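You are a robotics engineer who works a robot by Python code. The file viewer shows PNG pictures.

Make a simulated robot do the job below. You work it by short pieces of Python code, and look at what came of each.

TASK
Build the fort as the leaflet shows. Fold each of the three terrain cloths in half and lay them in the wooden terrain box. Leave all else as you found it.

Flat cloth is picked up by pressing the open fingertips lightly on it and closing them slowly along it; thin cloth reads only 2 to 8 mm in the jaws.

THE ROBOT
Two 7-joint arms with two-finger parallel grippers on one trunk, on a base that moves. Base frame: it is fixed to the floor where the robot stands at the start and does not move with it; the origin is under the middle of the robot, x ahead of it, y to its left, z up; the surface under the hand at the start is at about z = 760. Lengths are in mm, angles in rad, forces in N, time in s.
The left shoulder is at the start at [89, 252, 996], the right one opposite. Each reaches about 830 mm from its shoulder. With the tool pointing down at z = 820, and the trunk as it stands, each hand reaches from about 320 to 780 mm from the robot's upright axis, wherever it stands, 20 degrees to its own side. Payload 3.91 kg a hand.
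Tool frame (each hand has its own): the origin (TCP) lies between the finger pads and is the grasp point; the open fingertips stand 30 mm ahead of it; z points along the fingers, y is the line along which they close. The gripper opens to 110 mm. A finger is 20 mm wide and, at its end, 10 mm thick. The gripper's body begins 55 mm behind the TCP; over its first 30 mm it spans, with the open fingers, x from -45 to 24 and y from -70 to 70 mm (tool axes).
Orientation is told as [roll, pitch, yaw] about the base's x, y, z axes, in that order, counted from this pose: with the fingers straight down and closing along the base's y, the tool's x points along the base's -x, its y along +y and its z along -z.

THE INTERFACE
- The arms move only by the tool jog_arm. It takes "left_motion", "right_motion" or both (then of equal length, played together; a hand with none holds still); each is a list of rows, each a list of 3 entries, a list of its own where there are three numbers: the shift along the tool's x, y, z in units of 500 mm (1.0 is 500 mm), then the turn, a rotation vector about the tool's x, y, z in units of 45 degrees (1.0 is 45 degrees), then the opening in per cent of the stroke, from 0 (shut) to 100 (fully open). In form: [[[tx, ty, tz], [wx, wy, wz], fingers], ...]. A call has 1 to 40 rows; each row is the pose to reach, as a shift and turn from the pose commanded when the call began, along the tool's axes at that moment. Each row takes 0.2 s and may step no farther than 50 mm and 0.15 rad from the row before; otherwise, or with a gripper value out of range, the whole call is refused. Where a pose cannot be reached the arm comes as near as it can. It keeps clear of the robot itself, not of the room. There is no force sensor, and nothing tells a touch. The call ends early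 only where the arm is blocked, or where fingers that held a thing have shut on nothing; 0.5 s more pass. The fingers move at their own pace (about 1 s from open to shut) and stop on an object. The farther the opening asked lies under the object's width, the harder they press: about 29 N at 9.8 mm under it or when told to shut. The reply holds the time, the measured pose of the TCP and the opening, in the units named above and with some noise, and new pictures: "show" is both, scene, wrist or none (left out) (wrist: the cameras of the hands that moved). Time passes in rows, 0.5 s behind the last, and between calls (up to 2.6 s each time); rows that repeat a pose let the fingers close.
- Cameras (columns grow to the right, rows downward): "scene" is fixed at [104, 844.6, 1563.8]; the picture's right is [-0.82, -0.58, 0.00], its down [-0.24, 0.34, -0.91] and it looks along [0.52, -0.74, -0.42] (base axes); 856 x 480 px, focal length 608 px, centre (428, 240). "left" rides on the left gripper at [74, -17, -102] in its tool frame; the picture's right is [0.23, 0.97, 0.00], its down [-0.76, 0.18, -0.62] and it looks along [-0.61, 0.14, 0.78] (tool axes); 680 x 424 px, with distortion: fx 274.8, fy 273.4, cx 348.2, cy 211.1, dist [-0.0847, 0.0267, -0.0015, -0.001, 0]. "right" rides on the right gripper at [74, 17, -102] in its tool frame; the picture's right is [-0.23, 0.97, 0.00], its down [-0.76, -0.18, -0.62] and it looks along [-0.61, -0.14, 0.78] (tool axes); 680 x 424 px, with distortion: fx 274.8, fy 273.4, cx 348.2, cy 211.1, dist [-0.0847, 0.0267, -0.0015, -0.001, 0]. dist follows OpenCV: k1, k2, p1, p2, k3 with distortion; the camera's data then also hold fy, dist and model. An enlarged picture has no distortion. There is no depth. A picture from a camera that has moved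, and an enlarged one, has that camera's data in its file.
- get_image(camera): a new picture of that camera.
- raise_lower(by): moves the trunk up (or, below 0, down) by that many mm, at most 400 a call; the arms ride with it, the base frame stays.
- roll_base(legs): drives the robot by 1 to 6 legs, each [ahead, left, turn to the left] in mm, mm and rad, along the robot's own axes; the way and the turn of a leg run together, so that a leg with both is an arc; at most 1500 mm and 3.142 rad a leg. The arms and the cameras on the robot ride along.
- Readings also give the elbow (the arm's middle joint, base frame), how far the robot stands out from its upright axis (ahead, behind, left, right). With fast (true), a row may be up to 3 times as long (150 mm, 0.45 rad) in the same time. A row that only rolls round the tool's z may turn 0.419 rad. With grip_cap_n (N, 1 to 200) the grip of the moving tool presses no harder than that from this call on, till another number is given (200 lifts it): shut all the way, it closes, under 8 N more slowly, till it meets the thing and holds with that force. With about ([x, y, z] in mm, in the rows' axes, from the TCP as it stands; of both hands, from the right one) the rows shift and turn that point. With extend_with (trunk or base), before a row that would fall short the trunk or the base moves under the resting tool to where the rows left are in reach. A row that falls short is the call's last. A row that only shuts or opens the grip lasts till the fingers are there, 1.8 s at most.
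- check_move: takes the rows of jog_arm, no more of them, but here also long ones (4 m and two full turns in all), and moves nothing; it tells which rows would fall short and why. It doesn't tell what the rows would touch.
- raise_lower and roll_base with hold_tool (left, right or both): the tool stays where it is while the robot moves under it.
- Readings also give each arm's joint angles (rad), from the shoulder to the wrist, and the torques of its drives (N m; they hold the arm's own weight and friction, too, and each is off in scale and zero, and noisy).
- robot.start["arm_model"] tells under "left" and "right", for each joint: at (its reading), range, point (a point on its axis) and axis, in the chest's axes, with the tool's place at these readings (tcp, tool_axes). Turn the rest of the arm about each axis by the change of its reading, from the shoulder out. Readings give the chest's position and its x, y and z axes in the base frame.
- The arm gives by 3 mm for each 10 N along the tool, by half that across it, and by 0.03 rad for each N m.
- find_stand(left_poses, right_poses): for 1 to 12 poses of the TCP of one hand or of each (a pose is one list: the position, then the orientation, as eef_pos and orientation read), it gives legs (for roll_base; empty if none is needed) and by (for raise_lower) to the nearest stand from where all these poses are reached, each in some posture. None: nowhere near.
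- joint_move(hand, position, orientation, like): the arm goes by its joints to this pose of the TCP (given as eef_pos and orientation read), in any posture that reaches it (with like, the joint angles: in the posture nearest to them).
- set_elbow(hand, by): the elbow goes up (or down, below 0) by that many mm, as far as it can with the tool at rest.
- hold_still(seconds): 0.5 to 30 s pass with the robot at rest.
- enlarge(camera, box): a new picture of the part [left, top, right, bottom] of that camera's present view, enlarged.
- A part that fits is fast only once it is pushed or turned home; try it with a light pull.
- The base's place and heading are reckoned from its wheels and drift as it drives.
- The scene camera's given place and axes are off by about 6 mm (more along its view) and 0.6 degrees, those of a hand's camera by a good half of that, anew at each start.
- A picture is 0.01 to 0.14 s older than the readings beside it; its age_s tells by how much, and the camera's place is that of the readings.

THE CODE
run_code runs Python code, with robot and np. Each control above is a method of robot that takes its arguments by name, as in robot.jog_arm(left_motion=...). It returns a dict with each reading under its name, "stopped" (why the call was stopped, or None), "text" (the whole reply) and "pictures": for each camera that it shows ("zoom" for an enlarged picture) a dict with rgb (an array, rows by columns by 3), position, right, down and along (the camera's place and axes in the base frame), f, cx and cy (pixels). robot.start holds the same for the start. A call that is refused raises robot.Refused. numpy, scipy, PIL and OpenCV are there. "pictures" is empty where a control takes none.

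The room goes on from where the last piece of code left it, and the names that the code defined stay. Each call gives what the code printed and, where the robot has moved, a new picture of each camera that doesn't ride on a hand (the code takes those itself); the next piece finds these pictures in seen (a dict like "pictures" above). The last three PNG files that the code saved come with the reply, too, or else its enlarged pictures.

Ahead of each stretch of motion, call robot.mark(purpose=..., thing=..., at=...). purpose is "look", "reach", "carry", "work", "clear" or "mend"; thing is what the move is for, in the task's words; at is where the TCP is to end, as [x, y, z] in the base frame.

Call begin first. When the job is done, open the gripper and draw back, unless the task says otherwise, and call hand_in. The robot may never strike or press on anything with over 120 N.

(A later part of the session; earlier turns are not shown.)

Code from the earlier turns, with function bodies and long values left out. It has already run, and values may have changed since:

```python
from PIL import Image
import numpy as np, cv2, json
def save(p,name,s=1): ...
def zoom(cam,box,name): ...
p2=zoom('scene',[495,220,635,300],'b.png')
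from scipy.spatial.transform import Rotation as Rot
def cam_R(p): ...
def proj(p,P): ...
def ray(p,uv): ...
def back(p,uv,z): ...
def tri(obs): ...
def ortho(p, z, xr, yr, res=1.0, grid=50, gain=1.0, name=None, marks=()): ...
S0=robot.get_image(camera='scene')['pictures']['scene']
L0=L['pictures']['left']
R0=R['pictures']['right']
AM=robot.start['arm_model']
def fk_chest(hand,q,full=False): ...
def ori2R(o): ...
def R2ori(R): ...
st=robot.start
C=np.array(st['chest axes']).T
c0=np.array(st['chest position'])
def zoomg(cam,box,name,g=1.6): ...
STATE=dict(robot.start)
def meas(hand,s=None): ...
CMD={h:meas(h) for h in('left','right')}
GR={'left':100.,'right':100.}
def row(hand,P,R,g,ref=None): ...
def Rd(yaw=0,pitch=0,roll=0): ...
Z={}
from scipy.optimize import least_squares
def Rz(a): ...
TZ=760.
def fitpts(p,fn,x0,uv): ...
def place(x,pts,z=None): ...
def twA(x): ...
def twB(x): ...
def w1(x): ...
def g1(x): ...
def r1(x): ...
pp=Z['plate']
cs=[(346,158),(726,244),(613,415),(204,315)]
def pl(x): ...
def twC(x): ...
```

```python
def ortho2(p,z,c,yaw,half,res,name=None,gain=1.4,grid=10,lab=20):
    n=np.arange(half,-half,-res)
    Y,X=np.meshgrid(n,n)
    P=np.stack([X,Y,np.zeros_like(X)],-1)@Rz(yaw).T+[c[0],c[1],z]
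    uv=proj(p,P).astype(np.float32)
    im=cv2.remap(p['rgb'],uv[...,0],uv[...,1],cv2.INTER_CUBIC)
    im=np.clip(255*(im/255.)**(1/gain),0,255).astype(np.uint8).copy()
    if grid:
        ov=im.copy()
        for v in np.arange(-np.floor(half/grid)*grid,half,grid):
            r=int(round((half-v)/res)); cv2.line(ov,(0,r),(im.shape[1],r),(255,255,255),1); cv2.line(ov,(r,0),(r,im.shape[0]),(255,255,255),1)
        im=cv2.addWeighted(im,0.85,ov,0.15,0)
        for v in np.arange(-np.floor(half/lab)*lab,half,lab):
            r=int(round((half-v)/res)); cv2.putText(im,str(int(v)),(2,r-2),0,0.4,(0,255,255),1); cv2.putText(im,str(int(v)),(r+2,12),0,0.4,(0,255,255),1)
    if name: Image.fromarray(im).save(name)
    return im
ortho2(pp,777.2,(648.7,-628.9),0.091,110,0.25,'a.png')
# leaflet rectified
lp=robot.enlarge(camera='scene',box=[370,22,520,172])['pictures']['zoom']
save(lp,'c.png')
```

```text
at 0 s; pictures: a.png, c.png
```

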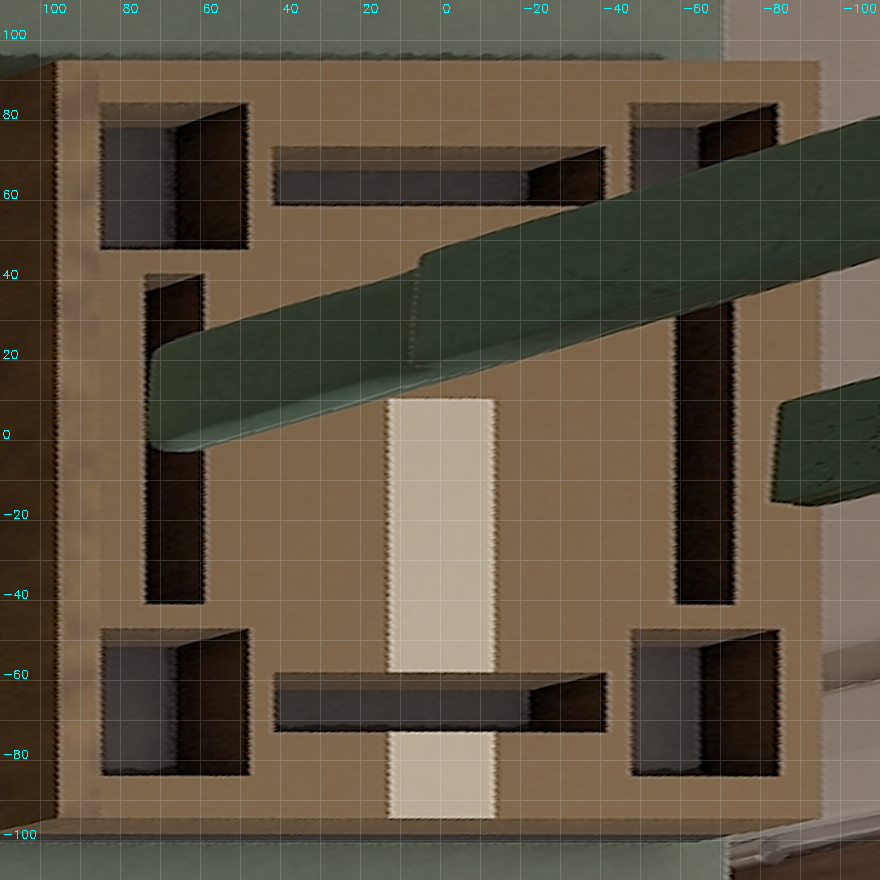

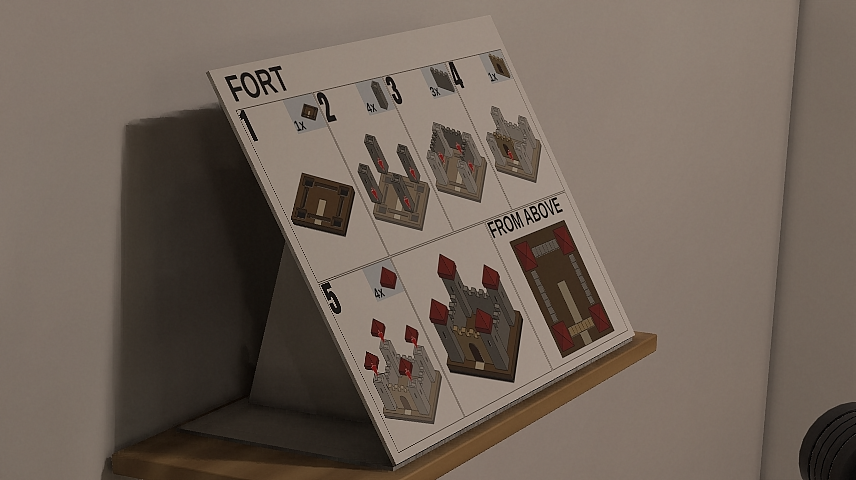

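```python
# wall plane through table back edge
a=np.array([1003,335.]); dirn=np.array([np.sin(0.085),-np.cos(0.085)]); nrm=np.array([np.cos(0.085),np.sin(0.085),0])
d=ray(S0,[(347,165)])[0]; t=((np.r_[a,0]-S0['position'])@nrm)/(d@nrm); B=S0['position']+t*d; print('shelf back-left',B)
print(back(S0,[(424,178),(516,127)],B[2]))
def ik(hand,P,R,q0,chest=None,iters=200):
    c,Cm=chest if chest is not None else (c0,C)
    Pc=Cm.T@(np.asarray(P)-c); Rc=Cm.T@R
    lo,hi=np.array(AM[hand]['range']).T; lo=lo+0.04;hi=hi-0.04
    q=np.array(q0,float)
    for it in range(iters):
        p,T,pts,axs=fk_chest(hand,q,True)
        e=np.r_[Pc-p,200*Rot.from_matrix(Rc@T.T).as_rotvec()]
        if np.linalg.norm(e)<0.3: break
        J=np.vstack([np.cross(axs,p-pts).T,200*axs.T])
        dq=J.T@np.linalg.solve(J@J.T+15**2*np.eye(6),e)
        dq*=min(1,0.25/np.abs(dq).max())
        q=np.clip(q+dq,lo,hi)
    return q,np.linalg.norm(e)
picks={'A':(863,189,825),'B':(843,114,825),'D':(800,-175,825),'C':(817,-608,825),'W1':(784,254,815),'W2':(928,19,815),'W3':(816,-41,815),'G':(770,152,820),'R1':(795,22,795),'R2':(918,-83,795),'R3':(832,-103,795),'R4':(922,119,795)}
socks=[np.array([648.7,-628.9,0])+Rz(0.091)@np.array([sx*66,sy*66,0]) for sx in(1,-1) for sy in (1,-1)]
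print(np.round(socks))
for sh in [(380,-200),(400,-220),(420,-240),(440,-250),(460,-250)]:
    print(sh,[int(np.hypot(v[0]-sh[0],v[1]-sh[1])) for v in picks.values()],[int(np.hypot(v[0]-sh[0],v[1]-sh[1])) for v in socks])
# max reach
for rr in (600,610,620,630,640):
    print(rr,ik('left',[89+rr,252,820],Rd(),st['left_joint angles']))
```

```text
shelf back-left [1045.21331595 -160.43062603 1123.84789469]
[[ 844.29179918 -189.03109908 1123.84789469]
 [ 887.40890974 -702.4039492  1123.84789469]]
[[ 708. -557.    0.]
 [ 720. -689.    0.]
 [ 577. -569.    0.]
 [ 589. -701.    0.]]
(380, -200) [620, 559, 420, 597, 607, 590, 464, 525, 470, 550, 462, 628] [485, 595, 418, 542]
(400, -220) [617, 554, 402, 569, 610, 579, 452, 524, 463, 535, 447, 622] [456, 567, 391, 516]
(420, -240) [616, 551, 385, 541, 613, 570, 443, 525, 457, 522, 434, 617] [428, 539, 364, 490]
(440, -250) [609, 543, 367, 519, 610, 557, 430, 520, 447, 506, 418, 607] [407, 520, 347, 474]
(460, -250) [595, 528, 348, 505, 599, 539, 412, 507, 431, 487, 399, 591] [395, 510, 339, 468]
600 (array([ 2.31801576,  0.43084117, -1.79683917,  0.91983789,  1.7640356 ,
       -1.49749736,  0.46961383]), np.float64(0.2128763768934527))
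610 (array([ 2.30684991,  0.38658019, -1.79297967,  0.82486852,  1.76765854,
       -1.50701862,  0.42073688]), np.float64(0.025895771373177424))
620 (array([ 2.29458247,  0.33678393, -1.78880501,  0.71819613,  1.77066919,
       -1.5173574 ,  0.36613411]), np.float64(0.12663133539062102))
630 (array([ 2.27957837,  0.27269934, -1.78468853,  0.58127481,  1.77408629,
       -1.53134706,  0.29612768]), np.float64(0.07052156598913563))
640 (array([ 2.25770965,  0.17418705, -1.78074118,  0.37131083,  1.77776775,
       -1.55241599,  0.18912195]), np.float64(0.2824333839420572))
at 0 s; pictures: none, as the robot has not moved
```

```python
def to_now(P,yaw,stand):
    bx,by,bh=stand
    return Rz(-bh)@(np.array(P,float)-[bx,by,0])+[3,1.3,0], yaw-bh
for stand in [(200,-379,np.radians(-38)),(222,-409,np.radians(-30))]:
  print(stand)
  for nm,yaw in [('A',-0.165),('A',1.4),('B',0.61),('W1',0.09),('W2',-0.436),('G',-0.22+1.57),('R4',0.3),('R2',0.3)]:
    seq=[((720,-600,900),0.09),((700,-300,900),0.09),((740,-50,900),yaw),(picks[nm][:2]+(890,),yaw),(picks[nm],yaw),(picks[nm][:2]+(890,),yaw),((700,-300,900),0.09),((720,-689,900),0.09),((720,-689,830),0.09),((589,-701,830),0.09)]
    rows=[]
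    for P,y in seq:
        Pn,yn=to_now(P,y,stand); rows.append(row('left',Pn,Rd(yn),50))
    try: print(nm,yaw,robot.check_move(left_motion=rows)['text'])
    except Exception as e: print(nm,e)
```

```text
(200, -379, np.float64(-0.6632251157578453))
A -0.165 every row is in reach
A 1.4 every row is in reach
B 0.61 every row is in reach
W1 0.09 every row is in reach
W2 -0.436 every row is in reach
G 1.35 every row is in reach
R4 0.3 every row is in reach
R2 0.3 every row is in reach
(222, -409, np.float64(-0.5235987755982988))
A -0.165 every row is in reach
A 1.4 every row is in reach
B 0.61 every row is in reach
W1 0.09 every row is in reach
W2 -0.436 every row is in reach
G 1.35 every row is in reach
R4 0.3 every row is in reach
R2 0.3 every row is in reach
at 0 s; pictures: scene
```

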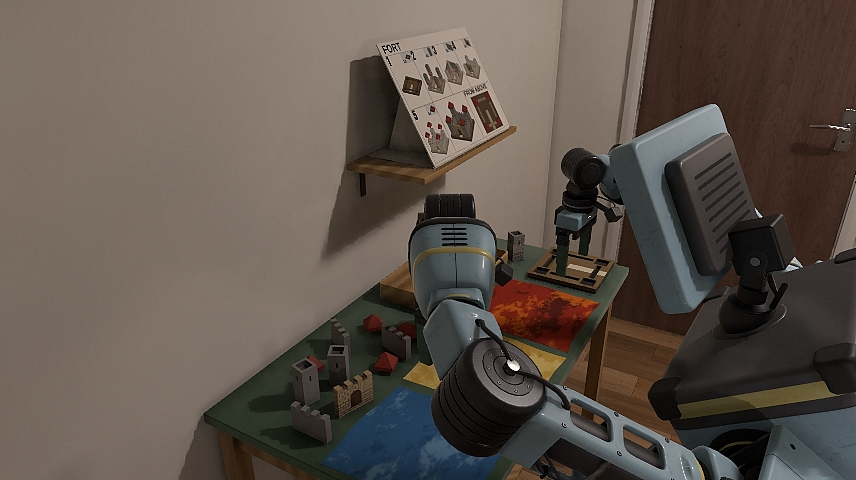

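```python
ZL0=robot.enlarge(camera='left',box=[200,0,520,270])['pictures']['zoom']
ZR0=robot.enlarge(camera='right',box=[30,80,330,280])['pictures']['zoom']
def upd(r):
    for k,v in r.items():
        if k not in('pictures','text'): STATE[k]=v
    return r
def brief(r):
    print('t',r.get('t'),'stopped',r.get('stopped'))
    for h in('left','right'):
        print(h,STATE[h+'_eef_pos'],STATE[h+'_orientation'],STATE[h+'_opening'],'q',STATE[h+'_joint angles'],'elb',STATE[h+'_elbow'])
def leg_to(x,y,h):
    x0,y0,h0=STATE['robot x, y, heading']; th=h-h0
    D=Rz(-h0)@np.array([x-x0,y-y0,0]); k=1 if abs(th)<1e-6 else (th/2)/np.sin(th/2)
    v=k*(Rz(-th/2)@D); return [float(v[0]),float(v[1]),float(th)]
lg=leg_to(208,-386,np.radians(-36)); print(lg)
robot.mark(purpose='reach',thing='fort pieces and base plate',at=[748,-563,1042])
r=upd(robot.roll_base(legs=[lg])); print(r['text'])
L1=robot.get_image(camera='left')['pictures']['left'];R1=robot.get_image(camera='right')['pictures']['right']
save(L1,'L.png',2);save(R1,'R.png',2)
```

```text
[320.02299830875637, -309.894756404203, -0.6273185307179586]
t: 3.7
left_eef_pos: [733.8, -581.9, 1041.7]
left_orientation: [0.0, 0.002, -0.667]
left_opening: 110.0
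left_joint angles: [2.738, 0.545, -1.663, 1.463, 2.016, -1.806, 0.942]
left_joint torques: [16.48, -1.01, 7.8, -2.69, 0.0, -0.06, -0.09]
left_elbow: [717.9, -284.9, 1148.0]
right_eef_pos: [436.9, -932.5, 991.3]
right_orientation: [0.005, -0.002, -0.653]
right_opening: 110.0
right_joint angles: [2.695, 0.869, -1.696, 1.684, 1.922, -1.782, 0.827]
right_joint torques: [15.53, -2.86, 7.42, -1.82, 0.03, -0.07, 0.06]
right_elbow: [137.8, -956.0, 1105.7]
trunk travel left (down, up): [-255.0, 260.0]
robot x, y, heading: [202.3, -389.0, -0.656]
stands out: [600.0, 320.0, 470.0, 560.0]
chest position: [256.8, -432.6, 1007.5]
chest axes: [[0.6401, -0.4953, -0.5873], [0.6121, 0.7908, 0.0002], [0.4644, -0.3596, 0.8093]]
at 4 s; pictures: scene, L.png, R.png
```

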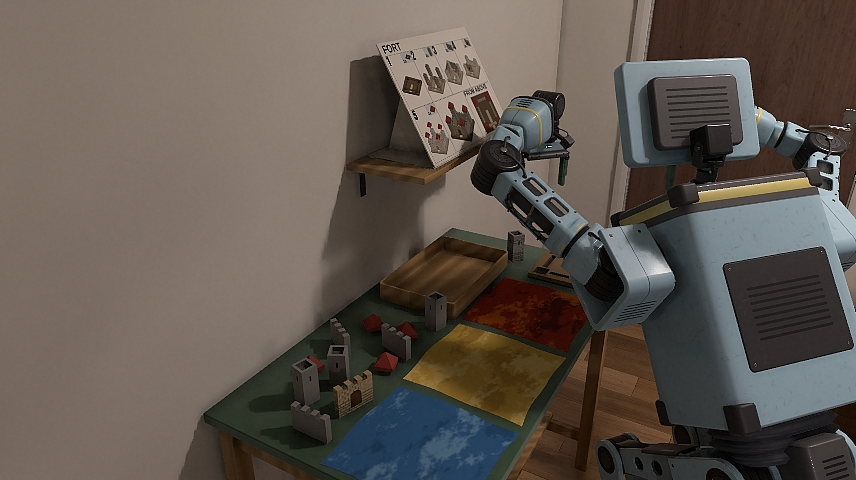

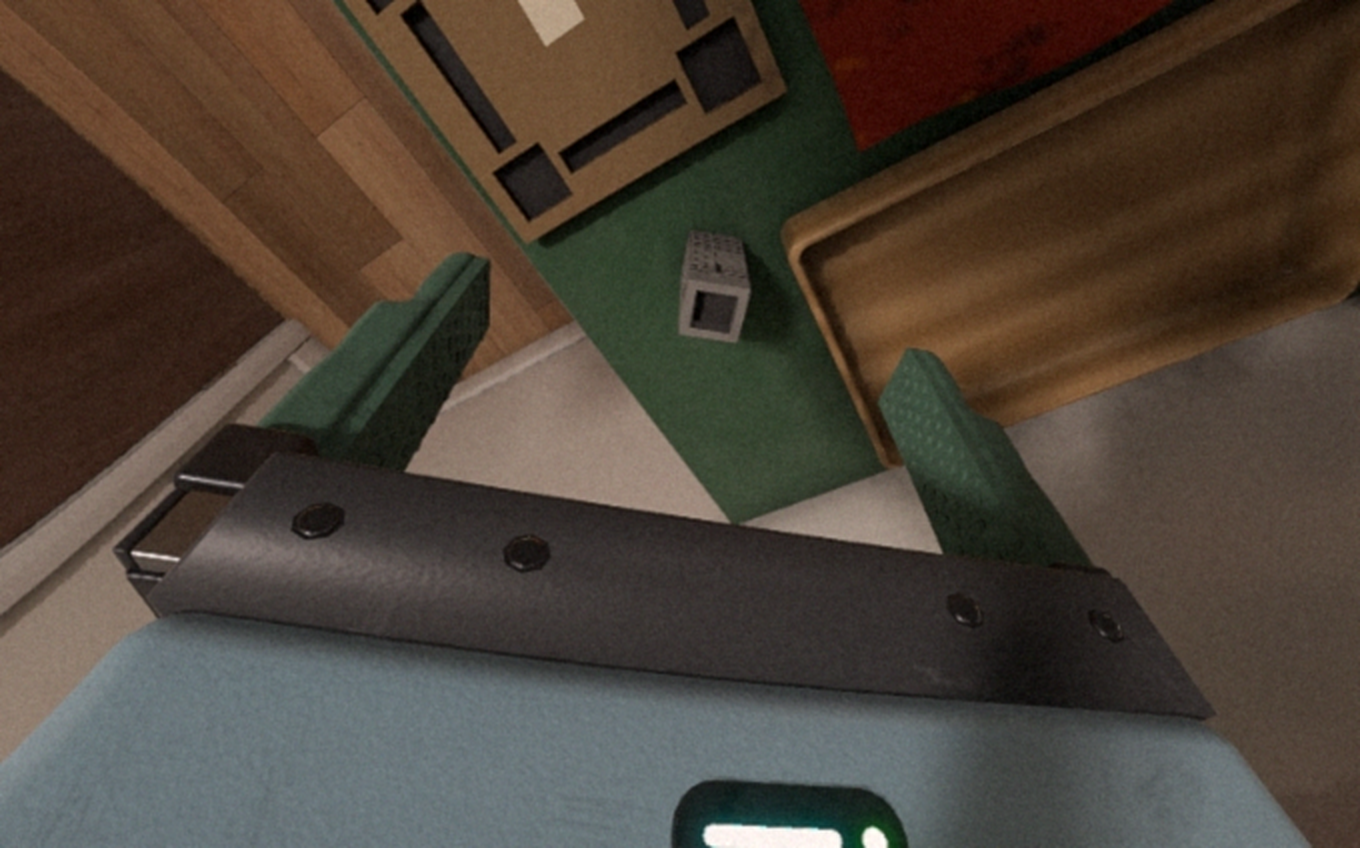

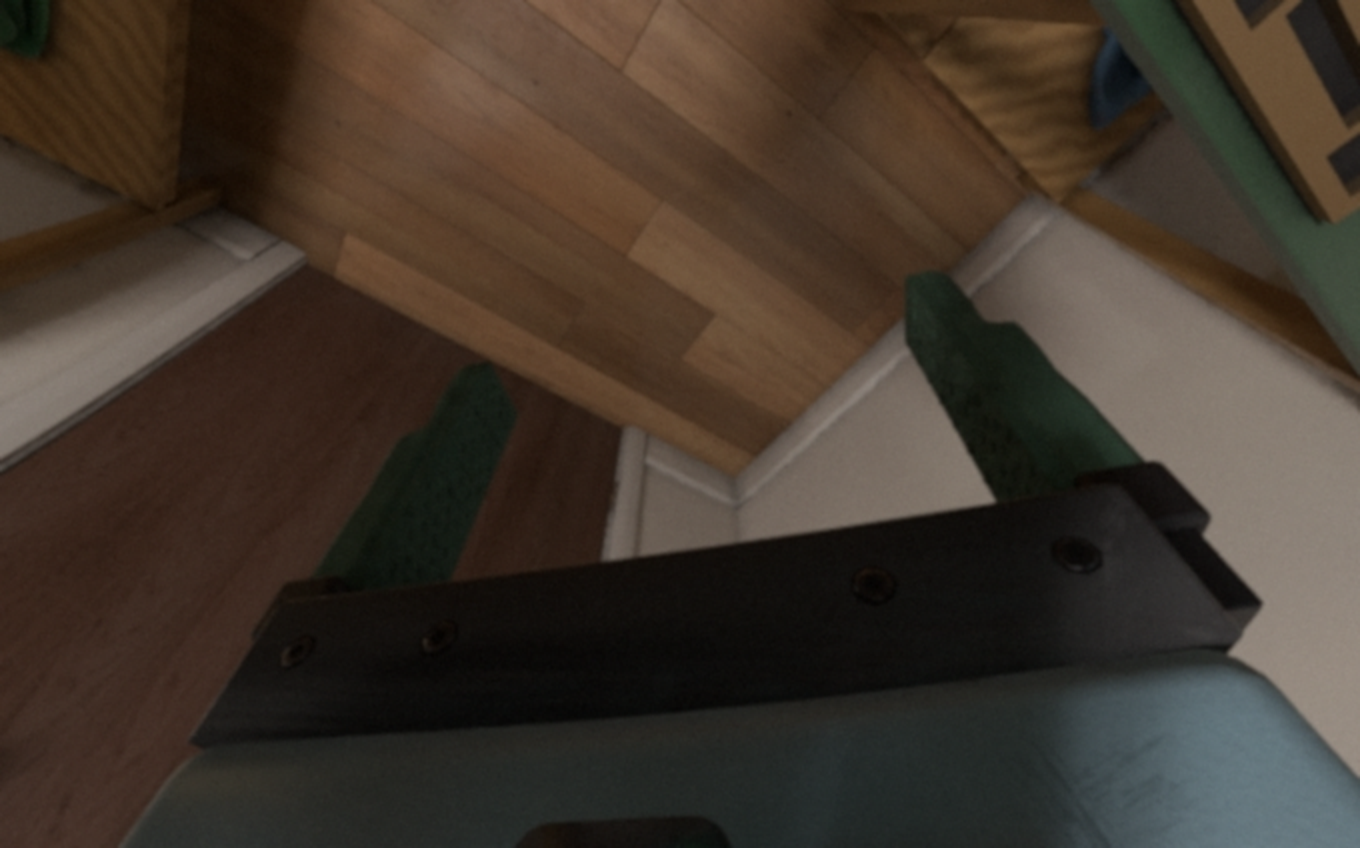

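```python
print(r['stopped'])
S1=seen['scene']
Z['d']=zoomg('scene',[345,275,487,355],'a.png')
Z['box']=zoomg('scene',[360,220,560,332],'b.png')
zoomg('scene',[470,340,720,480],'c.png');
```

```text
None
at 4 s; pictures: a.png, b.png, c.png
```

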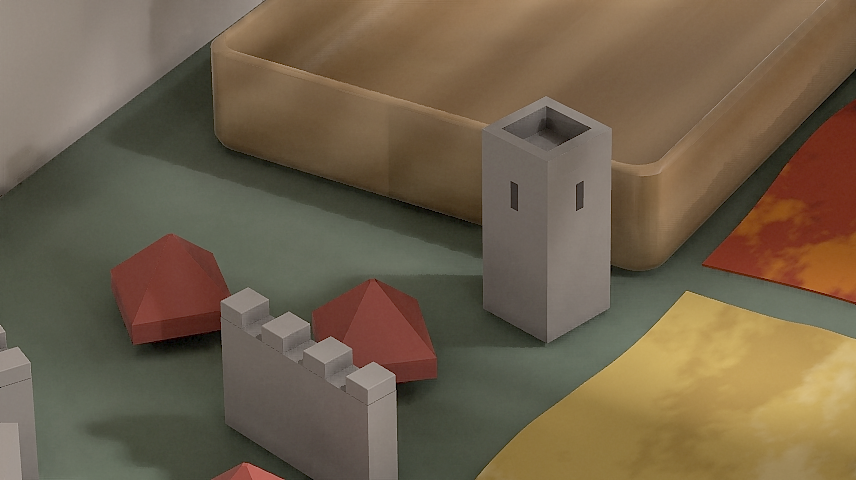

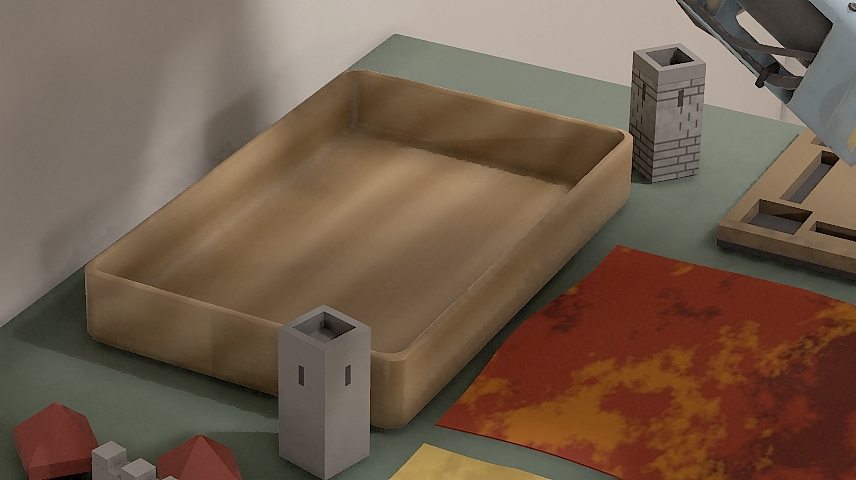

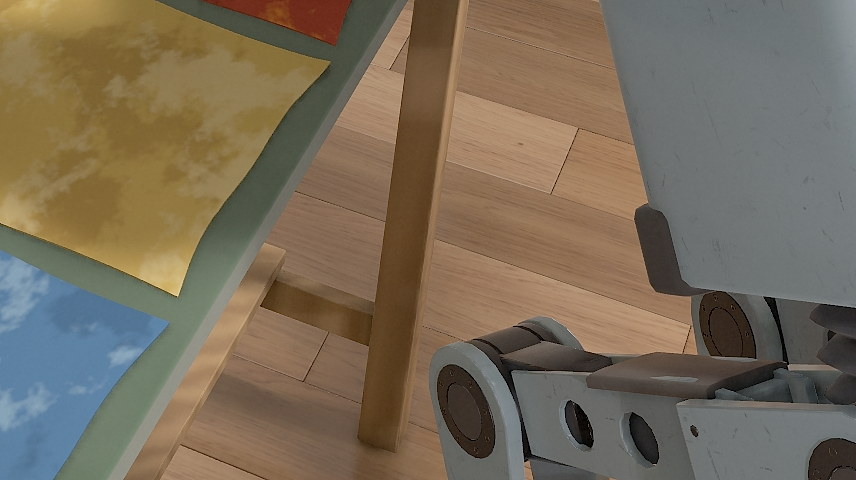

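```python
zl=[zoomg('left',b,n,1.3) for b,n in (([170,0,400,130],'a.png'),([300,105,415,177],'b.png'))]
for p in zl: print({k:v for k,v in p.items() if k!='rgb'},p['rgb'].shape)
for i in range(5):
    p=robot.get_image(camera='left')['pictures']['left']; print(p['position'],p['along'],p['right'])
```

```text
{'position': array([ 665.9, -549.7, 1144. ]), 'right': array([0.4228, 0.9062, 0.0011]), 'down': array([ 0.7094, -0.3318,  0.6217]), 'along': array([ 0.5638, -0.2621, -0.7832]), 'f': 768.4, 'cx': 527.9, 'cy': 640.8, 'age_s': 0.038} (423, 680, 3)
{'position': array([ 665.9, -549.7, 1144. ]), 'right': array([0.4228, 0.9062, 0.0011]), 'down': array([ 0.7094, -0.3318,  0.6217]), 'along': array([ 0.5638, -0.2621, -0.7832]), 'f': 1571.7, 'cx': 285.1, 'cy': 619.7, 'age_s': 0.038} (423, 680, 3)
[ 665.9 -549.7 1144. ] [ 0.5638 -0.2621 -0.7832] [0.4228 0.9062 0.0011]
[ 665.9 -549.7 1144. ] [ 0.5638 -0.2621 -0.7832] [0.4228 0.9062 0.0011]
[ 665.9 -549.7 1144. ] [ 0.5638 -0.2621 -0.7832] [0.4228 0.9062 0.0011]
[ 665.9 -549.7 1144. ] [ 0.5638 -0.2621 -0.7832] [0.4228 0.9062 0.0011]
[ 665.9 -549.7 1144. ] [ 0.5638 -0.2621 -0.7832] [0.4228 0.9062 0.0011]
at 4 s; pictures: a.png, b.png
```

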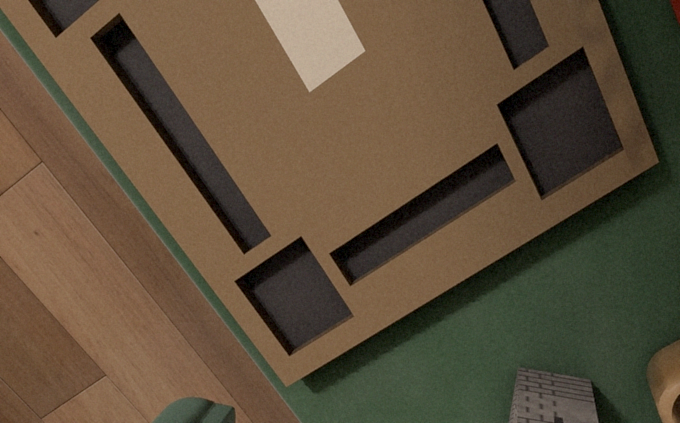

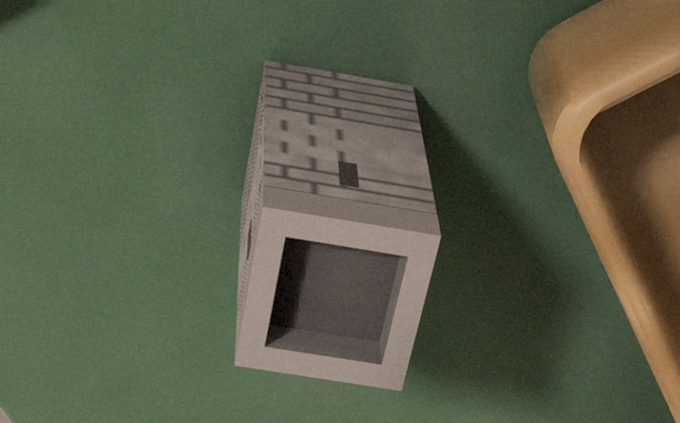

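```python
lib=r'''
from scipy.ndimage import gaussian_filter, map_coordinates
def T_(P,R): 
    T=np.eye(4);T[:3,:3]=R;T[:3,3]=P;return T
def Tp(x,y,z,yaw): return T_([x,y,z],Rz(yaw))
def ap(T,P): return np.asarray(P,float)@T[:3,:3].T+T[:3,3]
def inv(T): return np.linalg.inv(T)
def desc(T):
    e=Rot.from_matrix(T[:3,:3]).as_euler('xyz'); return 'xyz %s  rpy(deg) %s'%(T[:3,3].round(2),np.degrees(e).round(2))
def rect(cx,cy,a,b,z):
    c=[[cx+a,cy+b,z],[cx+a,cy-b,z],[cx-a,cy-b,z],[cx-a,cy+b,z]]
    return [[c[i],c[(i+1)%4]] for i in range(4)]
def verts(cx,cy,a,b,z0,z1): return [[[cx+s*a,cy+t*b,z0],[cx+s*a,cy+t*b,z1]] for s in(1,-1) for t in(1,-1)]
def box(x0,x1,y0,y1,z0,z1):
    return (np.array([[1,0,0],[-1,0,0],[0,1,0],[0,-1,0],[0,0,1],[0,0,-1.]]),np.array([x1,-x0,y1,-y0,z1,-z0],float))
def xf_occ(T,occ):
    out=[]
    for A,b in occ:
        A2=A@T[:3,:3].T; out.append((A2,b+A2@T[:3,3]))
    return out
def grow(occ,d): return [(A,b+d) for A,b in occ]
def hidden(o,P,occ):
    h=np.zeros(len(P),bool); D=P-o
    for A,b in occ:
        num=b-A@o; den=D@A.T
        with np.errstate(divide='ignore',invalid='ignore'): t=num/den
        t0=np.where(den<0,t,-np.inf).max(1); t1=np.where(den>0,t,np.inf).min(1)
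        h|=(np.maximum(t0,0)<np.minimum(t1,1))
    return h
DIM=dict(pw=95.,pc=66.,ps=18.5,pl=41.5,pt=7.5,tw=18.,th=82.,ti=12.5,wl=41.,wt=7.,wh=55.,gh=65.,mw=11.7,mh=8.,rw=21.,rs=9.,rh=35.,pg=12.,pgl=9.)
def m_plate(D):   # origin at centre of TOP face
    E=rect(0,0,D['pw'],D['pw'],0); c=D['pc']
    for s in(1,-1):
        for t in(1,-1): E+=rect(s*c,t*c,D['ps'],D['ps'],0)
        E+=rect(s*c,0,D['pt'],D['pl'],0)+rect(0,s*c,D['pl'],D['pt'],0)
    return E,[box(-95,95,-95,95,-18,0)]
def m_tower(D):   # origin at bottom centre
    w,h=D['tw'],D['th']
    return rect(0,0,w,w,0)+rect(0,0,w,w,h)+verts(0,0,w,w,0,h)+rect(0,0,D['ti'],D['ti'],h),[box(-w,w,-w,w,0,h)]
def m_wall(D,hk='wh'):    # length along x
    l,t,h,m,mh=D['wl'],D['wt'],D[hk],D['mw'],D['mh']
    E=rect(0,0,l,t,0)+verts(0,0,l,t,0,h); O=[box(-l,l,-t,t,0,h-mh)]
    for cx in np.linspace(-l+m/2,l-m/2,4):
        E+=rect(cx,0,m/2,t,h); O.append(box(cx-m/2,cx+m/2,-t,t,0,h))
    return E,O
def m_gate(D): return m_wall(D,'gh')
def m_roof(D):    # origin at centre of the skirt's underside
    w,s,h=D['rw'],D['rs'],D['rh']
    E=rect(0,0,w,w,0)+rect(0,0,w,w,s)+verts(0,0,w,w,0,s)+[[[a*w,b*w,s],[0,0,h]] for a in(1,-1) for b in(1,-1)]
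    k=np.hypot(h-s,w); n=np.array([[h-s,0,w],[s-h,0,w],[0,h-s,w],[0,s-h,w]])/k
    A,b=box(-w,w,-w,w,0,h)
    return E,[(np.vstack([A,n]),np.r_[b,[h*w/k]*4])]
def grip_occ(Ttool,opening,m=2.5):
    g=opening/2
    O=[box(-10-m,10+m,g-0.8,g+11+m,0,30+m),box(-10-m,10+m,-g-11-m,-g+0.8,0,30+m),
       box(-13-m,13+m,g-0.8,g+16+m,-60,8),box(-13-m,13+m,-g-16-m,-g+0.8,-60,8),
       box(-45,25+m,-75,75,-90,-54+m)]
    return xf_occ(Ttool,O)
def prep(p):
    if 'lin' not in p:
        im=np.sqrt(p['rgb'].astype(np.float32)/255.)*255
        p['lin']=[gaussian_filter(im[...,c],0.8) for c in range(3)]
    return p['lin']
def samples(E,n):
    out=[]
    for i,(a,b) in enumerate(np.array(E,float)):
        for s in (np.arange(n[i])+0.5)/n[i]: out.append((i,0.06+0.88*s))
    return np.array(out)
def fit(pics,model,T0,dof='xyzabc',free=(),occ=(),radii=(3,1.5,0.7,0.4),D=None,prior=None,show=None,step=1.5,thr=1.2,verbose=True,edges=None):
    """radii in mm. dof: xyz shift (base axes), a,b tilt, c yaw. prior: dict dof->sigma (mm / deg) about T0"""
    D=dict(D or DIM); names=list(dof)+list(free)
    x=np.array([0.]*len(dof)+[D[k] for k in free])
    def unpack(x):
        v=dict(zip(names,x)); Dd=dict(D); Dd.update({k:v[k] for k in free})
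        w=np.radians([v.get(k,0) for k in 'abc'])
        T=T_(T0[:3,3]+[v.get(k,0) for k in 'xyz'],Rot.from_rotvec(w).as_matrix()@T0[:3,:3])
        return T,Dd
    def ME(Dd):
        E,O=model(Dd); E=np.array(E,float)
        return (E if edges is None else E[edges]),O
    E,_=ME(D); n=np.maximum(2,(np.linalg.norm(E[:,1]-E[:,0],axis=1)/step).astype(int))
    S=samples(E,n); ei=S[:,0].astype(int); s=S[:,1:2]
    def pts(x):
        T,Dd=unpack(x); E,O=ME(Dd)
        return ap(T,E[ei,0]*(1-s)+E[ei,1]*s),(E[ei,1]-E[ei,0])@T[:3,:3].T,xf_occ(T,grow(O,-0.25))
    for rad in radii:
        P,Dv,O=pts(x); Dv=Dv/np.linalg.norm(Dv,axis=1,keepdims=True); M=[]
        for p in pics:
            H,W=p['rgb'].shape[:2]; uv=proj(p,P); tg=proj(p,P+Dv*0.5)-uv
            tl=np.linalg.norm(tg,axis=1,keepdims=True)+1e-9; tg/=tl; nr=np.c_[-tg[:,1],tg[:,0]]
            sc=p['f']/np.maximum((P-p['position'])@p['along'],1)
            ok=(uv[:,0]>4)&(uv[:,0]<W-4)&(uv[:,1]>4)&(uv[:,1]<H-4)&~hidden(p['position'],P,list(O)+list(occ))
            idx=np.where(ok)[0]
            if len(idx)==0: M.append(None); continue
            rp=max(2.5,rad*np.median(sc[idx])); k=np.arange(-rp-1,rp+1.01,0.5); al=np.linspace(-1,1,7)*max(2,0.5*step*np.median(sc[idx]))
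            G=uv[idx,None,None,:]-0.5+k[None,:,None,None]*nr[idx,None,None,:]+al[None,None,:,None]*tg[idx,None,None,:]
            pr=np.stack([map_coordinates(c,[G[...,1],G[...,0]],order=1,mode='nearest').mean(2) for c in prep(p)],-1)
            g=np.linalg.norm(pr[:,2:]-pr[:,:-2],axis=2); kk=k[1:-1]
            gw=g*np.exp(-0.5*(kk/(rp*0.9))**2)
            j=gw[:,1:-1].argmax(1)+1; ii=np.arange(len(idx))
            a,b,c=g[ii,j-1],g[ii,j],g[ii,j+1]
            good=(b>thr*2)&(b>=a)&(b>=c)
            off=kk[j]+0.5*np.clip(0.5*(a-c)/(a-2*b+c-1e-9),-1,1)
            w=np.clip(b/8,0.2,1)
            M.append((idx[good],(uv[idx]+off[:,None]*nr[idx])[good],nr[idx][good],sc[idx][good],w[good]))
        def res(x,raw=False):
            P,_,_=pts(x); r=[]
            for p,m in zip(pics,M):
                if m is None or len(m[0])==0: continue
                e=((proj(p,P[m[0]])-m[1])*m[2]).sum(1)/m[3]
                r.append(e if raw else e*m[4])
            r=np.concatenate(r)
            if prior and not raw:
                pri=np.array([x[names.index(k)]/sg for k,sg in prior.items()])
                r=np.r_[r,np.repeat(pri*0.03,100)]
            return r
        sol=least_squares(res,x,loss='cauchy',f_scale=max(0.08,rad/5),diff_step=None,x_scale=1.0); x=sol.x
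    T,Dd=unpack(x); e=res(x,True)
    try: sd=np.sqrt(np.diag(np.linalg.inv(sol.jac.T@sol.jac)))*0.3
    except Exception: sd=np.full(len(x),np.nan)
    if verbose: print(desc(T),{k:round(Dd[k],2) for k in free},'n',len(e),'med|e| %.3f'%np.median(np.abs(e)),'sd',dict(zip(names,sd.round(2).tolist())))
    if show:
        P,_,O=pts(x); ims=[]
        for p,m in zip(pics,M):
            im=np.clip(255*(p['rgb']/255.)**(1/1.4),0,255).astype(np.uint8).copy()
            vis=~hidden(p['position'],P,list(O)+list(occ))
            for u in proj(p,P[vis]): cv2.circle(im,(int((u[0]-.5)*16),int((u[1]-.5)*16)),20,(0,255,0),-1,cv2.LINE_AA,4)
            ims.append(im)
        montage(ims,show)
    return T,Dd
def montage(ims,name,cols=2):
    H=max(i.shape[0] for i in ims);W=max(i.shape[1] for i in ims); cols=min(cols,len(ims)); rows=-(-len(ims)//cols)
    o=np.zeros((H*rows,W*cols,3),np.uint8)
    for k,i in enumerate(ims): o[k//cols*H:k//cols*H+i.shape[0],k%cols*W:k%cols*W+i.shape[1]]=i
    Image.fromarray(o).save(name)
def gam(p,g=1.4): return np.clip(255*(p['rgb']/255.)**(1/g),0,255).astype(np.uint8)
def full(cam): return robot.get_image(camera=cam)['pictures'][cam]
def zoom_at(cam,P,pf=None,pad=6,minw=None):
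    pf=pf or full(cam); H,W=pf['rgb'].shape[:2]
    uv=proj(pf,np.array(P,float).reshape(-1,3)); uv=uv[uv[:,0]>-5000]
    lo=np.clip(uv.min(0)-pad,0,[W,H]); hi=np.clip(uv.max(0)+pad,0,[W,H])
    c=(lo+hi)/2; w=max(hi[0]-lo[0],(hi[1]-lo[1])*W/H,minw or W/6); h=w*H/W
    w=min(w,W);h=min(h,H)
    c=np.clip(c,[w/2,h/2],[W-w/2,H-h/2])
    return robot.enlarge(camera=cam,box=[float(c[0]-w/2),float(c[1]-h/2),float(c[0]+w/2),float(c[1]+h/2)])['pictures']['zoom']
def Ttool(h): return T_(*meas(h))
def corners(model,T): return ap(T,np.array(model(DIM)[0],float).reshape(-1,3))
'''
exec(lib)
Tpl0=Tp(648.7,-628.9,778,0.091)
print(back(zl[0],[(287,387),(660,161)],778), ap(Tpl0,[[95,-95,0],[95,95,0]]))
print(back(zl[1],[(235,365),(402,391),(441,236),(259,206)],842))
```

```text
[[ 738.77664931 -711.29009063  778.        ]
 [ 726.36546266 -518.18001412  778.        ]] [[ 751.93999727 -714.87385047  778.        ]
 [ 734.67385047 -525.66000273  778.        ]]
[[ 814.62910634 -630.74029619  842.        ]
 [ 835.98878917 -600.31643134  842.        ]
 [ 805.62603413 -579.1641728   842.        ]
 [ 783.92044414 -610.2395463   842.        ]]
at 4 s; pictures: none, as the robot has not moved
```

```python
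gocc=grip_occ(Ttool('left'),110)
Tpl,_=fit(zl[:1],m_plate,Tp(637.7,-620.8,778,0.064),'xyzc',occ=gocc,radii=(5,3,1.5,0.7))
Tpl_f,Dp=fit(zl[:1],m_plate,Tpl,'xyzabc',free=('ps','pl','pt','pw'),occ=gocc,radii=(1.5,0.7),show='a.png')
TC,_=fit(zl[1:],m_tower,Tp(810,-605,760,-0.61),'xyzc',occ=gocc,radii=(3,1.5,0.7))
TC_f,_=fit(zl[1:],m_tower,TC,'xyzabc',free=('th','ti'),occ=gocc,radii=(1.5,0.7,0.4),show='b.png')
print('scene:')
Tps,_=fit([pp],m_plate,Tpl0,'xyc',free=('ps','pl','pt','pw','pc'),radii=(3,1.5,0.7))
SC={}
SC['A'],_=fit([Z['a']],m_tower,Tp(863,188.8,760,-0.165),'xyc',free=('tw','th','ti'),radii=(2,1,0.7))
SC['B'],_=fit([Z['a']],m_tower,Tp(843.2,114.4,760,-0.96),'xyc',free=('tw','th','ti'),radii=(2,1,0.7))
print(back(Z['d'],[(547,96),(612,127),(548,161),(483,128)],842))
SC['W1'],_=fit([Z['c']],m_wall,Tp(784.3,253.8,760,0.089),'xyc',free=('wl','wt','wh','mw'),radii=(2,1,0.7))
SC['W2'],_=fit([Z['b']],m_wall,Tp(928,19.2,760,-0.436),'xyc',free=('wl','wt','wh','mw'),radii=(2,1,0.7))
SC['W3'],_=fit([Z['b']],m_wall,Tp(816,-40.7,760,-0.1765),'xyc',free=('wl','wt','wh','mw'),radii=(2,1,0.7))
SC['G'],_=fit([Z['a']],m_gate,Tp(769.9,152,760,-0.2237+np.pi/2),'xyc',free=('wl','wt','gh','mw'),radii=(2,1,0.7))
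SC['R1'],_=fit([Z['a']],m_roof,Tp(794.6,22.4,770,-1.19),'xyc',free=('rw','rs','rh'),radii=(2,1,0.7))
```

```text
xyz [ 636.7  -619.97  784.89]  rpy(deg) [0.   0.   3.64] {} n 684 med|e| 0.065 sd {'x': 0.02, 'y': 0.04, 'z': 0.09, 'c': 0.02}
xyz [ 636.73 -619.99  784.68]  rpy(deg) [-0.05  0.39  3.61] {'ps': np.float64(18.42), 'pl': np.float64(41.38), 'pt': np.float64(7.42), 'pw': np.float64(95.15)} n 760 med|e| 0.018 sd {'x': 0.02, 'y': 0.04, 'z': 0.16, 'a': 0.11, 'b': 0.08, 'c': 0.02, 'ps': 0.02, 'pl': 0.06, 'pt': 0.02, 'pw': 0.03}
xyz [ 805.23 -603.2   770.22]  rpy(deg) [  0.   0. -35.] {} n 299 med|e| 0.078 sd {'x': 0.23, 'y': 0.09, 'z': 0.45, 'c': 0.14}
xyz [ 804.97 -603.27  769.35]  rpy(deg) [ -0.27   0.33 -35.02] {'th': np.float64(82.34), 'ti': np.float64(12.46)} n 346 med|e| 0.014 sd {'x': 0.28, 'y': 0.12, 'z': 0.86, 'a': 0.09, 'b': 0.19, 'c': 0.11, 'th': 0.77, 'ti': 0.05}
scene:
xyz [ 647.99 -626.42  778.  ]  rpy(deg) [0.   0.   5.18] {'ps': np.float64(18.43), 'pl': np.float64(41.29), 'pt': np.float64(7.5), 'pw': np.float64(94.61), 'pc': np.float64(65.68)} n 1179 med|e| 0.053 sd {'x': 0.02, 'y': 0.06, 'c': 0.02, 'ps': 0.03, 'pl': 0.07, 'pt': 0.02, 'pw': 0.02, 'pc': 0.02}
xyz [862.68 189.09 760.  ]  rpy(deg) [ 0.    0.   -9.43] {'tw': np.float64(17.93), 'th': np.float64(82.81), 'ti': np.float64(12.49)} n 343 med|e| 0.062 sd {'x': 0.1, 'y': 0.1, 'c': 0.14, 'tw': 0.03, 'th': 0.11, 'ti': 0.07}
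xyz [842.72 115.19 760.  ]  rpy(deg) [  0.     0.   -56.15] {'tw': np.float64(17.97), 'th': np.float64(82.71), 'ti': np.float64(12.47)} n 296 med|e| 0.072 sd {'x': 0.22, 'y': 0.21, 'c': 0.13, 'tw': 0.03, 'th': 0.21, 'ti': 0.08}
[[ 818.31474183 -199.92389529  842.        ]
 [ 783.66166032 -194.48948767  842.        ]
 [ 789.43833504 -158.6578875   842.        ]
 [ 824.49859887 -164.71692361  842.        ]]
xyz [784.33 253.88 760.  ]  rpy(deg) [0.  0.  4.8] {'wl': np.float64(40.75), 'wt': np.float64(6.93), 'wh': np.float64(54.73), 'mw': np.float64(11.96)} n 282 med|e| 0.028 sd {'x': 0.07, 'y': 0.06, 'c': 0.08, 'wl': 0.06, 'wt': 0.05, 'wh': 0.1, 'mw': 0.09}
xyz [928.06  18.96 760.  ]  rpy(deg) [  0.     0.   -24.93] {'wl': np.float64(40.84), 'wt': np.float64(6.91), 'wh': np.float64(54.78), 'mw': np.float64(12.0)} n 247 med|e| 0.034 sd {'x': 0.15, 'y': 0.14, 'c': 0.07, 'wl': 0.1, 'wt': 0.04, 'wh': 0.14, 'mw': 0.12}
xyz [816.16 -41.   760.  ]  rpy(deg) [  0.     0.   -10.39] {'wl': np.float64(40.84), 'wt': np.float64(6.96), 'wh': np.float64(54.76), 'mw': np.float64(11.98)} n 283 med|e| 0.034 sd {'x': 0.07, 'y': 0.08, 'c': 0.09, 'wl': 0.07, 'wt': 0.05, 'wh': 0.08, 'mw': 0.11}
xyz [769.81 152.23 760.  ]  rpy(deg) [ 0.   0.  77.3] {'wl': np.float64(40.85), 'wt': np.float64(7.01), 'gh': np.float64(64.73), 'mw': np.float64(11.8)} n 304 med|e| 0.032 sd {'x': 0.06, 'y': 0.07, 'c': 0.1, 'wl': 0.05, 'wt': 0.05, 'gh': 0.08, 'mw': 0.08}
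xyz [794.6   22.28 770.  ]  rpy(deg) [  0.    0.  -68.3] {'rw': np.float64(20.85), 'rs': np.float64(9.0), 'rh': np.float64(35.1)} n 253 med|e| 0.027 sd {'x': 0.07, 'y': 0.09, 'c': 0.13, 'rw': 0.04, 'rs': 0.1, 'rh': 0.14}
at 4 s; pictures: a.png, b.png
```

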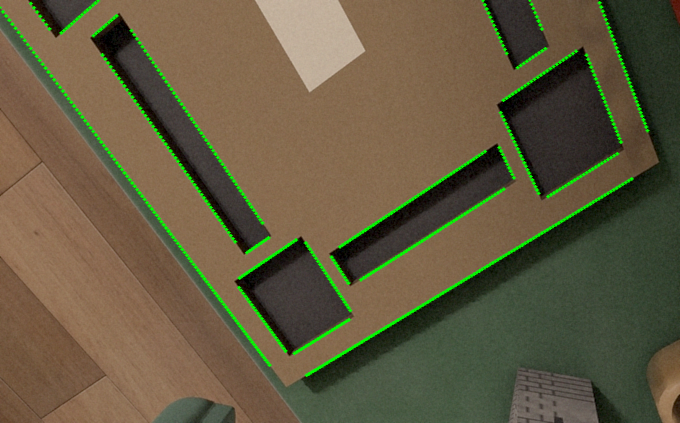

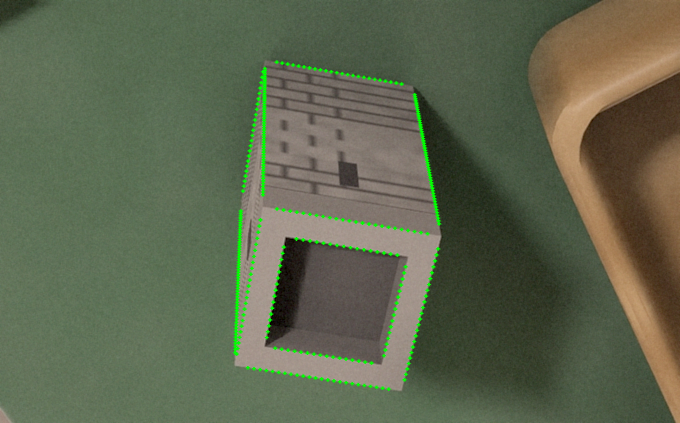

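```python
DIM.update(th=83.,mw=12.,mh=8.)
Tt=Ttool('left'); pf=full('left')
ims=[];FZ=[]
for s in(-1,1):
    pts=ap(Tt,[[x,s*y,z] for x in(-10,10) for y in(55,65) for z in(30,-20)])
    p=zoom_at('left',pts,pf); im=gam(p,1.8).copy(); FZ.append(p)
    E=rect(0,s*60,10,5,30)+verts(0,s*60,10,5,-20,30)
    for a,b in E:
        u=proj(p,ap(Tt,[a,b])); cv2.line(im,tuple(u[0].astype(int).tolist()),tuple(u[1].astype(int).tolist()),(255,255,0),1)
    ims.append(im)
montage(ims,'a.png')
ortho(L1,812,(650,1100),(-800,-150),0.5,50,1.3,'b.png');
print(back(Z['box'],[(84,265),(352,68),(632,132),(400,362)],808))
print(back(Z['box'],[(88,335),(630,200),(392,430)],760))
```

```text
[[ 996.78272222 -204.8186623   808.        ]
 [1024.73879918 -533.9992034   808.        ]
 [ 815.54463599 -556.28704218  808.        ]
 [ 780.35157996 -219.79645004  808.        ]]
[[ 995.5705758  -204.63693245  760.        ]
 [ 811.86493044 -552.22251549  760.        ]
 [ 786.11170419 -221.83763242  760.        ]]
at 4 s; pictures: a.png, b.png
```

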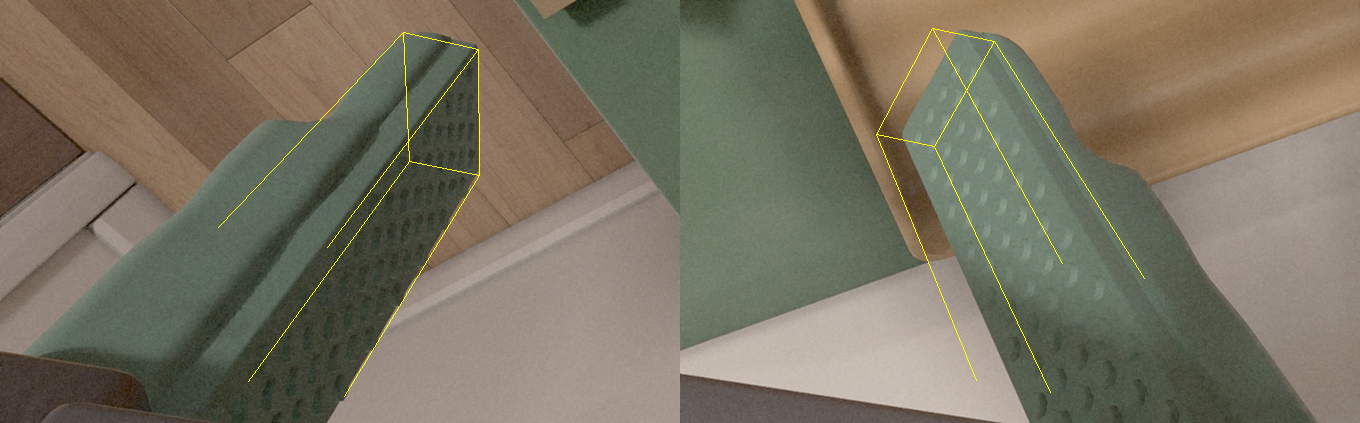

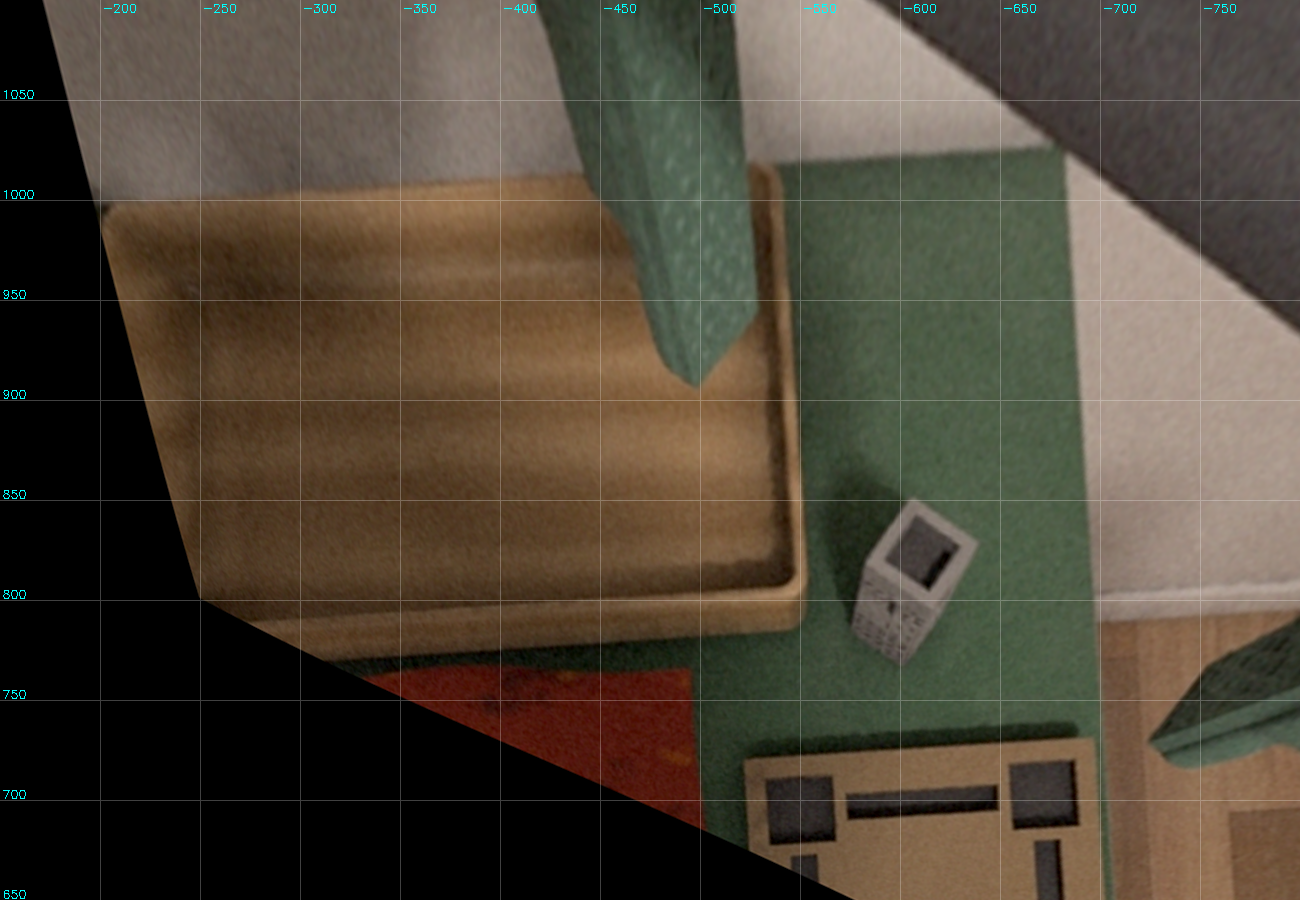

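```python
lib2=r'''
from scipy.spatial.transform import Slerp
def plan(P0,R0_,g0,wps,vmax=46.,acc=16.,blend=40.,vend=None,wmax=0.135):
    """wps: list of (P,R or None,g or None). Returns list of (P,R,g) at 0.2 s."""
    Ps=[np.array(P0,float)];Rs=[R0_];gs=[g0]
    for P,R,g in wps:
        Ps.append(np.array(P,float));Rs.append(R);gs.append(g)
    Ps=np.array(Ps); seg=np.linalg.norm(np.diff(Ps,axis=0),axis=1); seg=np.maximum(seg,1e-3); s=np.r_[0,np.cumsum(seg)]
    if Rs[-1] is None: Rs[-1]=[R for R in Rs if R is not None][-1]
    if gs[-1] is None: gs[-1]=[g for g in gs if g is not None][-1]
    N=600; u=np.linspace(0,s[-1],N)
    X=np.stack([np.interp(u,s,Ps[:,k]) for k in range(3)],1)
    for i in range(1,len(Ps)-1):
        b=min(blend if np.isscalar(blend) else blend[i-1],0.5*seg[i-1],0.5*seg[i])
        m=np.abs(u-s[i])<b
        if b>0.01 and m.any():
            t=((u[m]-s[i]+b)/(2*b))[:,None]
            A=Ps[i]-(Ps[i]-Ps[i-1])/seg[i-1]*b; Bq=Ps[i]+(Ps[i+1]-Ps[i])/seg[i]*b
            X[m]=(1-t)**2*A+2*t*(1-t)*Ps[i]+t*t*Bq
    ki=[i for i,R in enumerate(Rs) if R is not None]
    RR=Slerp(s[ki],Rot.from_matrix([Rs[i] for i in ki]))(np.clip(u,0,s[-1]))
    ki=[i for i,g in enumerate(gs) if g is not None]; G=np.interp(u,s[ki],[gs[i] for i in ki])
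    d=np.maximum(np.linalg.norm(np.diff(X,axis=0),axis=1),(RR[1:]*RR[:-1].inv()).magnitude()*vmax/wmax); L_=np.r_[0,np.cumsum(d+1e-9)]
    v=np.minimum(vmax,np.minimum(np.sqrt(2*acc*(L_+0.3)),np.sqrt(2*(vend or acc*0.6)*(L_[-1]-L_+0.3))))
    tt=np.r_[0,np.cumsum(np.diff(L_)/(0.5*(v[1:]+v[:-1])))]
    n=max(1,int(np.ceil(tt[-1]))); ts=np.arange(1,n+1)/n*tt[-1]; ix=np.interp(ts,tt,np.arange(N))
    Rq=Slerp(np.arange(N),RR)(np.clip(ix,0,N-1)).as_matrix()
    return [(np.array([np.interp(i,np.arange(N),X[:,k]) for k in range(3)]),Rq[j],float(np.interp(i,np.arange(N),G))) for j,i in enumerate(ix)]
def mm2g(w): return float(np.clip(w/1.1,0,100))
LOG=[]
def run(trs,quiet=False,**kw):
    """trs: dict hand-> list of (P,R,g)"""
    n=max(len(t) for t in trs.values())
    trs={h:t+[t[-1]]*(n-len(t)) for h,t in trs.items()}
    assert n<=40,n
    a={h+'_motion':[row(h,*w) for w in t] for h,t in trs.items()}
    r=upd(robot.jog_arm(**a,**kw)); LOG.append(r)
    for h,t in trs.items():
        P,R=meas(h); CMD[h]=(t[-1][0],t[-1][1]); GR[h]=t[-1][2]
        e=P-CMD[h][0]; er=np.degrees(Rot.from_matrix(R@CMD[h][1].T).as_rotvec())
        if not quiet or r['stopped']: print(h,'t',r['t'],'n',n,'pos',P,'ori(deg)',np.degrees(STATE[h+'_orientation']).round(2),'open',STATE[h+'_opening'],'err',e.round(1),er.round(2),'STOP:'+str(r['stopped']) if r['stopped'] else '')
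    if r['stopped']: print(r['text'])
    return r
def sync(h): CMD[h]=meas(h)
def tr(h,wps,**k): return plan(*CMD[h],GR[h],wps,**k)
def go(h,wps,resync=True,cap=None,**k):
    r=run({h:tr(h,wps,**k)},**({'grip_cap_n':cap} if cap else {}))
    if resync: sync(h)
    return r
def chk(trs):
    n=max(len(t) for t in trs.values()); trs={h:t+[t[-1]]*(n-len(t)) for h,t in trs.items()}
    return robot.check_move(**{h+'_motion':[row(h,*w) for w in t] for h,t in trs.items()})['text']
def chest(): return np.array(STATE['chest position']),np.array(STATE['chest axes']).T
def wrench(h,s=None):
    s=s or STATE
    return np.array(s[h+'_joint torques'])
def jac(h,s=None):
    s=s or STATE
    p,T,pts,axs=fk_chest(h,s[h+'_joint angles'],True); Cm=np.array(s['chest axes']).T
    return np.vstack([(np.cross(axs,p-pts)@Cm.T).T/1000,(axs@Cm.T).T])
'''
exec(lib2)
sync('left');sync('right')
yawC=np.radians(-35.0)
t=tr('left',[([790,-598,950],None,mm2g(66)),([805,-603.3,893],Rd(yawC),mm2g(62))])
print(len(t),chk({'left':t}))
robot.mark(purpose='reach',thing='tower',at=[805,-603,840])
r=run({'left':t}); sync('left'); brief(r)
pf=full('left'); gocc=grip_occ(Ttool('left'),STATE['left_opening'])
pc=[zoom_at('left',corners(m_tower,TC_f),pf)]
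TC2,_=fit(pc,m_tower,TC_f,'xyzabc',occ=gocc,radii=(4,2,1,0.5),show='a.png')
save(pf,'L.png',2)
```

```text
8 every row is in reach
left t 5.6 n 8 pos [ 805.1 -603.1  892.4] ori(deg) [  0.     0.   -35.12] open 62.2 err [ 0.1  0.2 -0.6] [ 0.    0.   -0.12] 
t 5.6 stopped None
left [805.1, -603.1, 892.4] [0.0, 0.0, -0.613] 62.2 q [2.48, 0.555, -1.765, 1.382, 1.813, -1.576, 0.852] elb [743.0, -300.9, 1073.9]
right [436.9, -932.5, 991.5] [0.005, -0.002, -0.653] 110.0 q [2.695, 0.871, -1.696, 1.684, 1.922, -1.78, 0.827] elb [137.8, -956.0, 1105.7]
xyz [ 805.48 -605.8   759.72]  rpy(deg) [ -2.38   2.6  -30.29] {} n 39 med|e| 0.137 sd {'x': 1.03, 'y': 0.88, 'z': 2.09, 'a': 0.64, 'b': 0.84, 'c': 0.89}
at 6 s; pictures: scene, a.png, L.png
```

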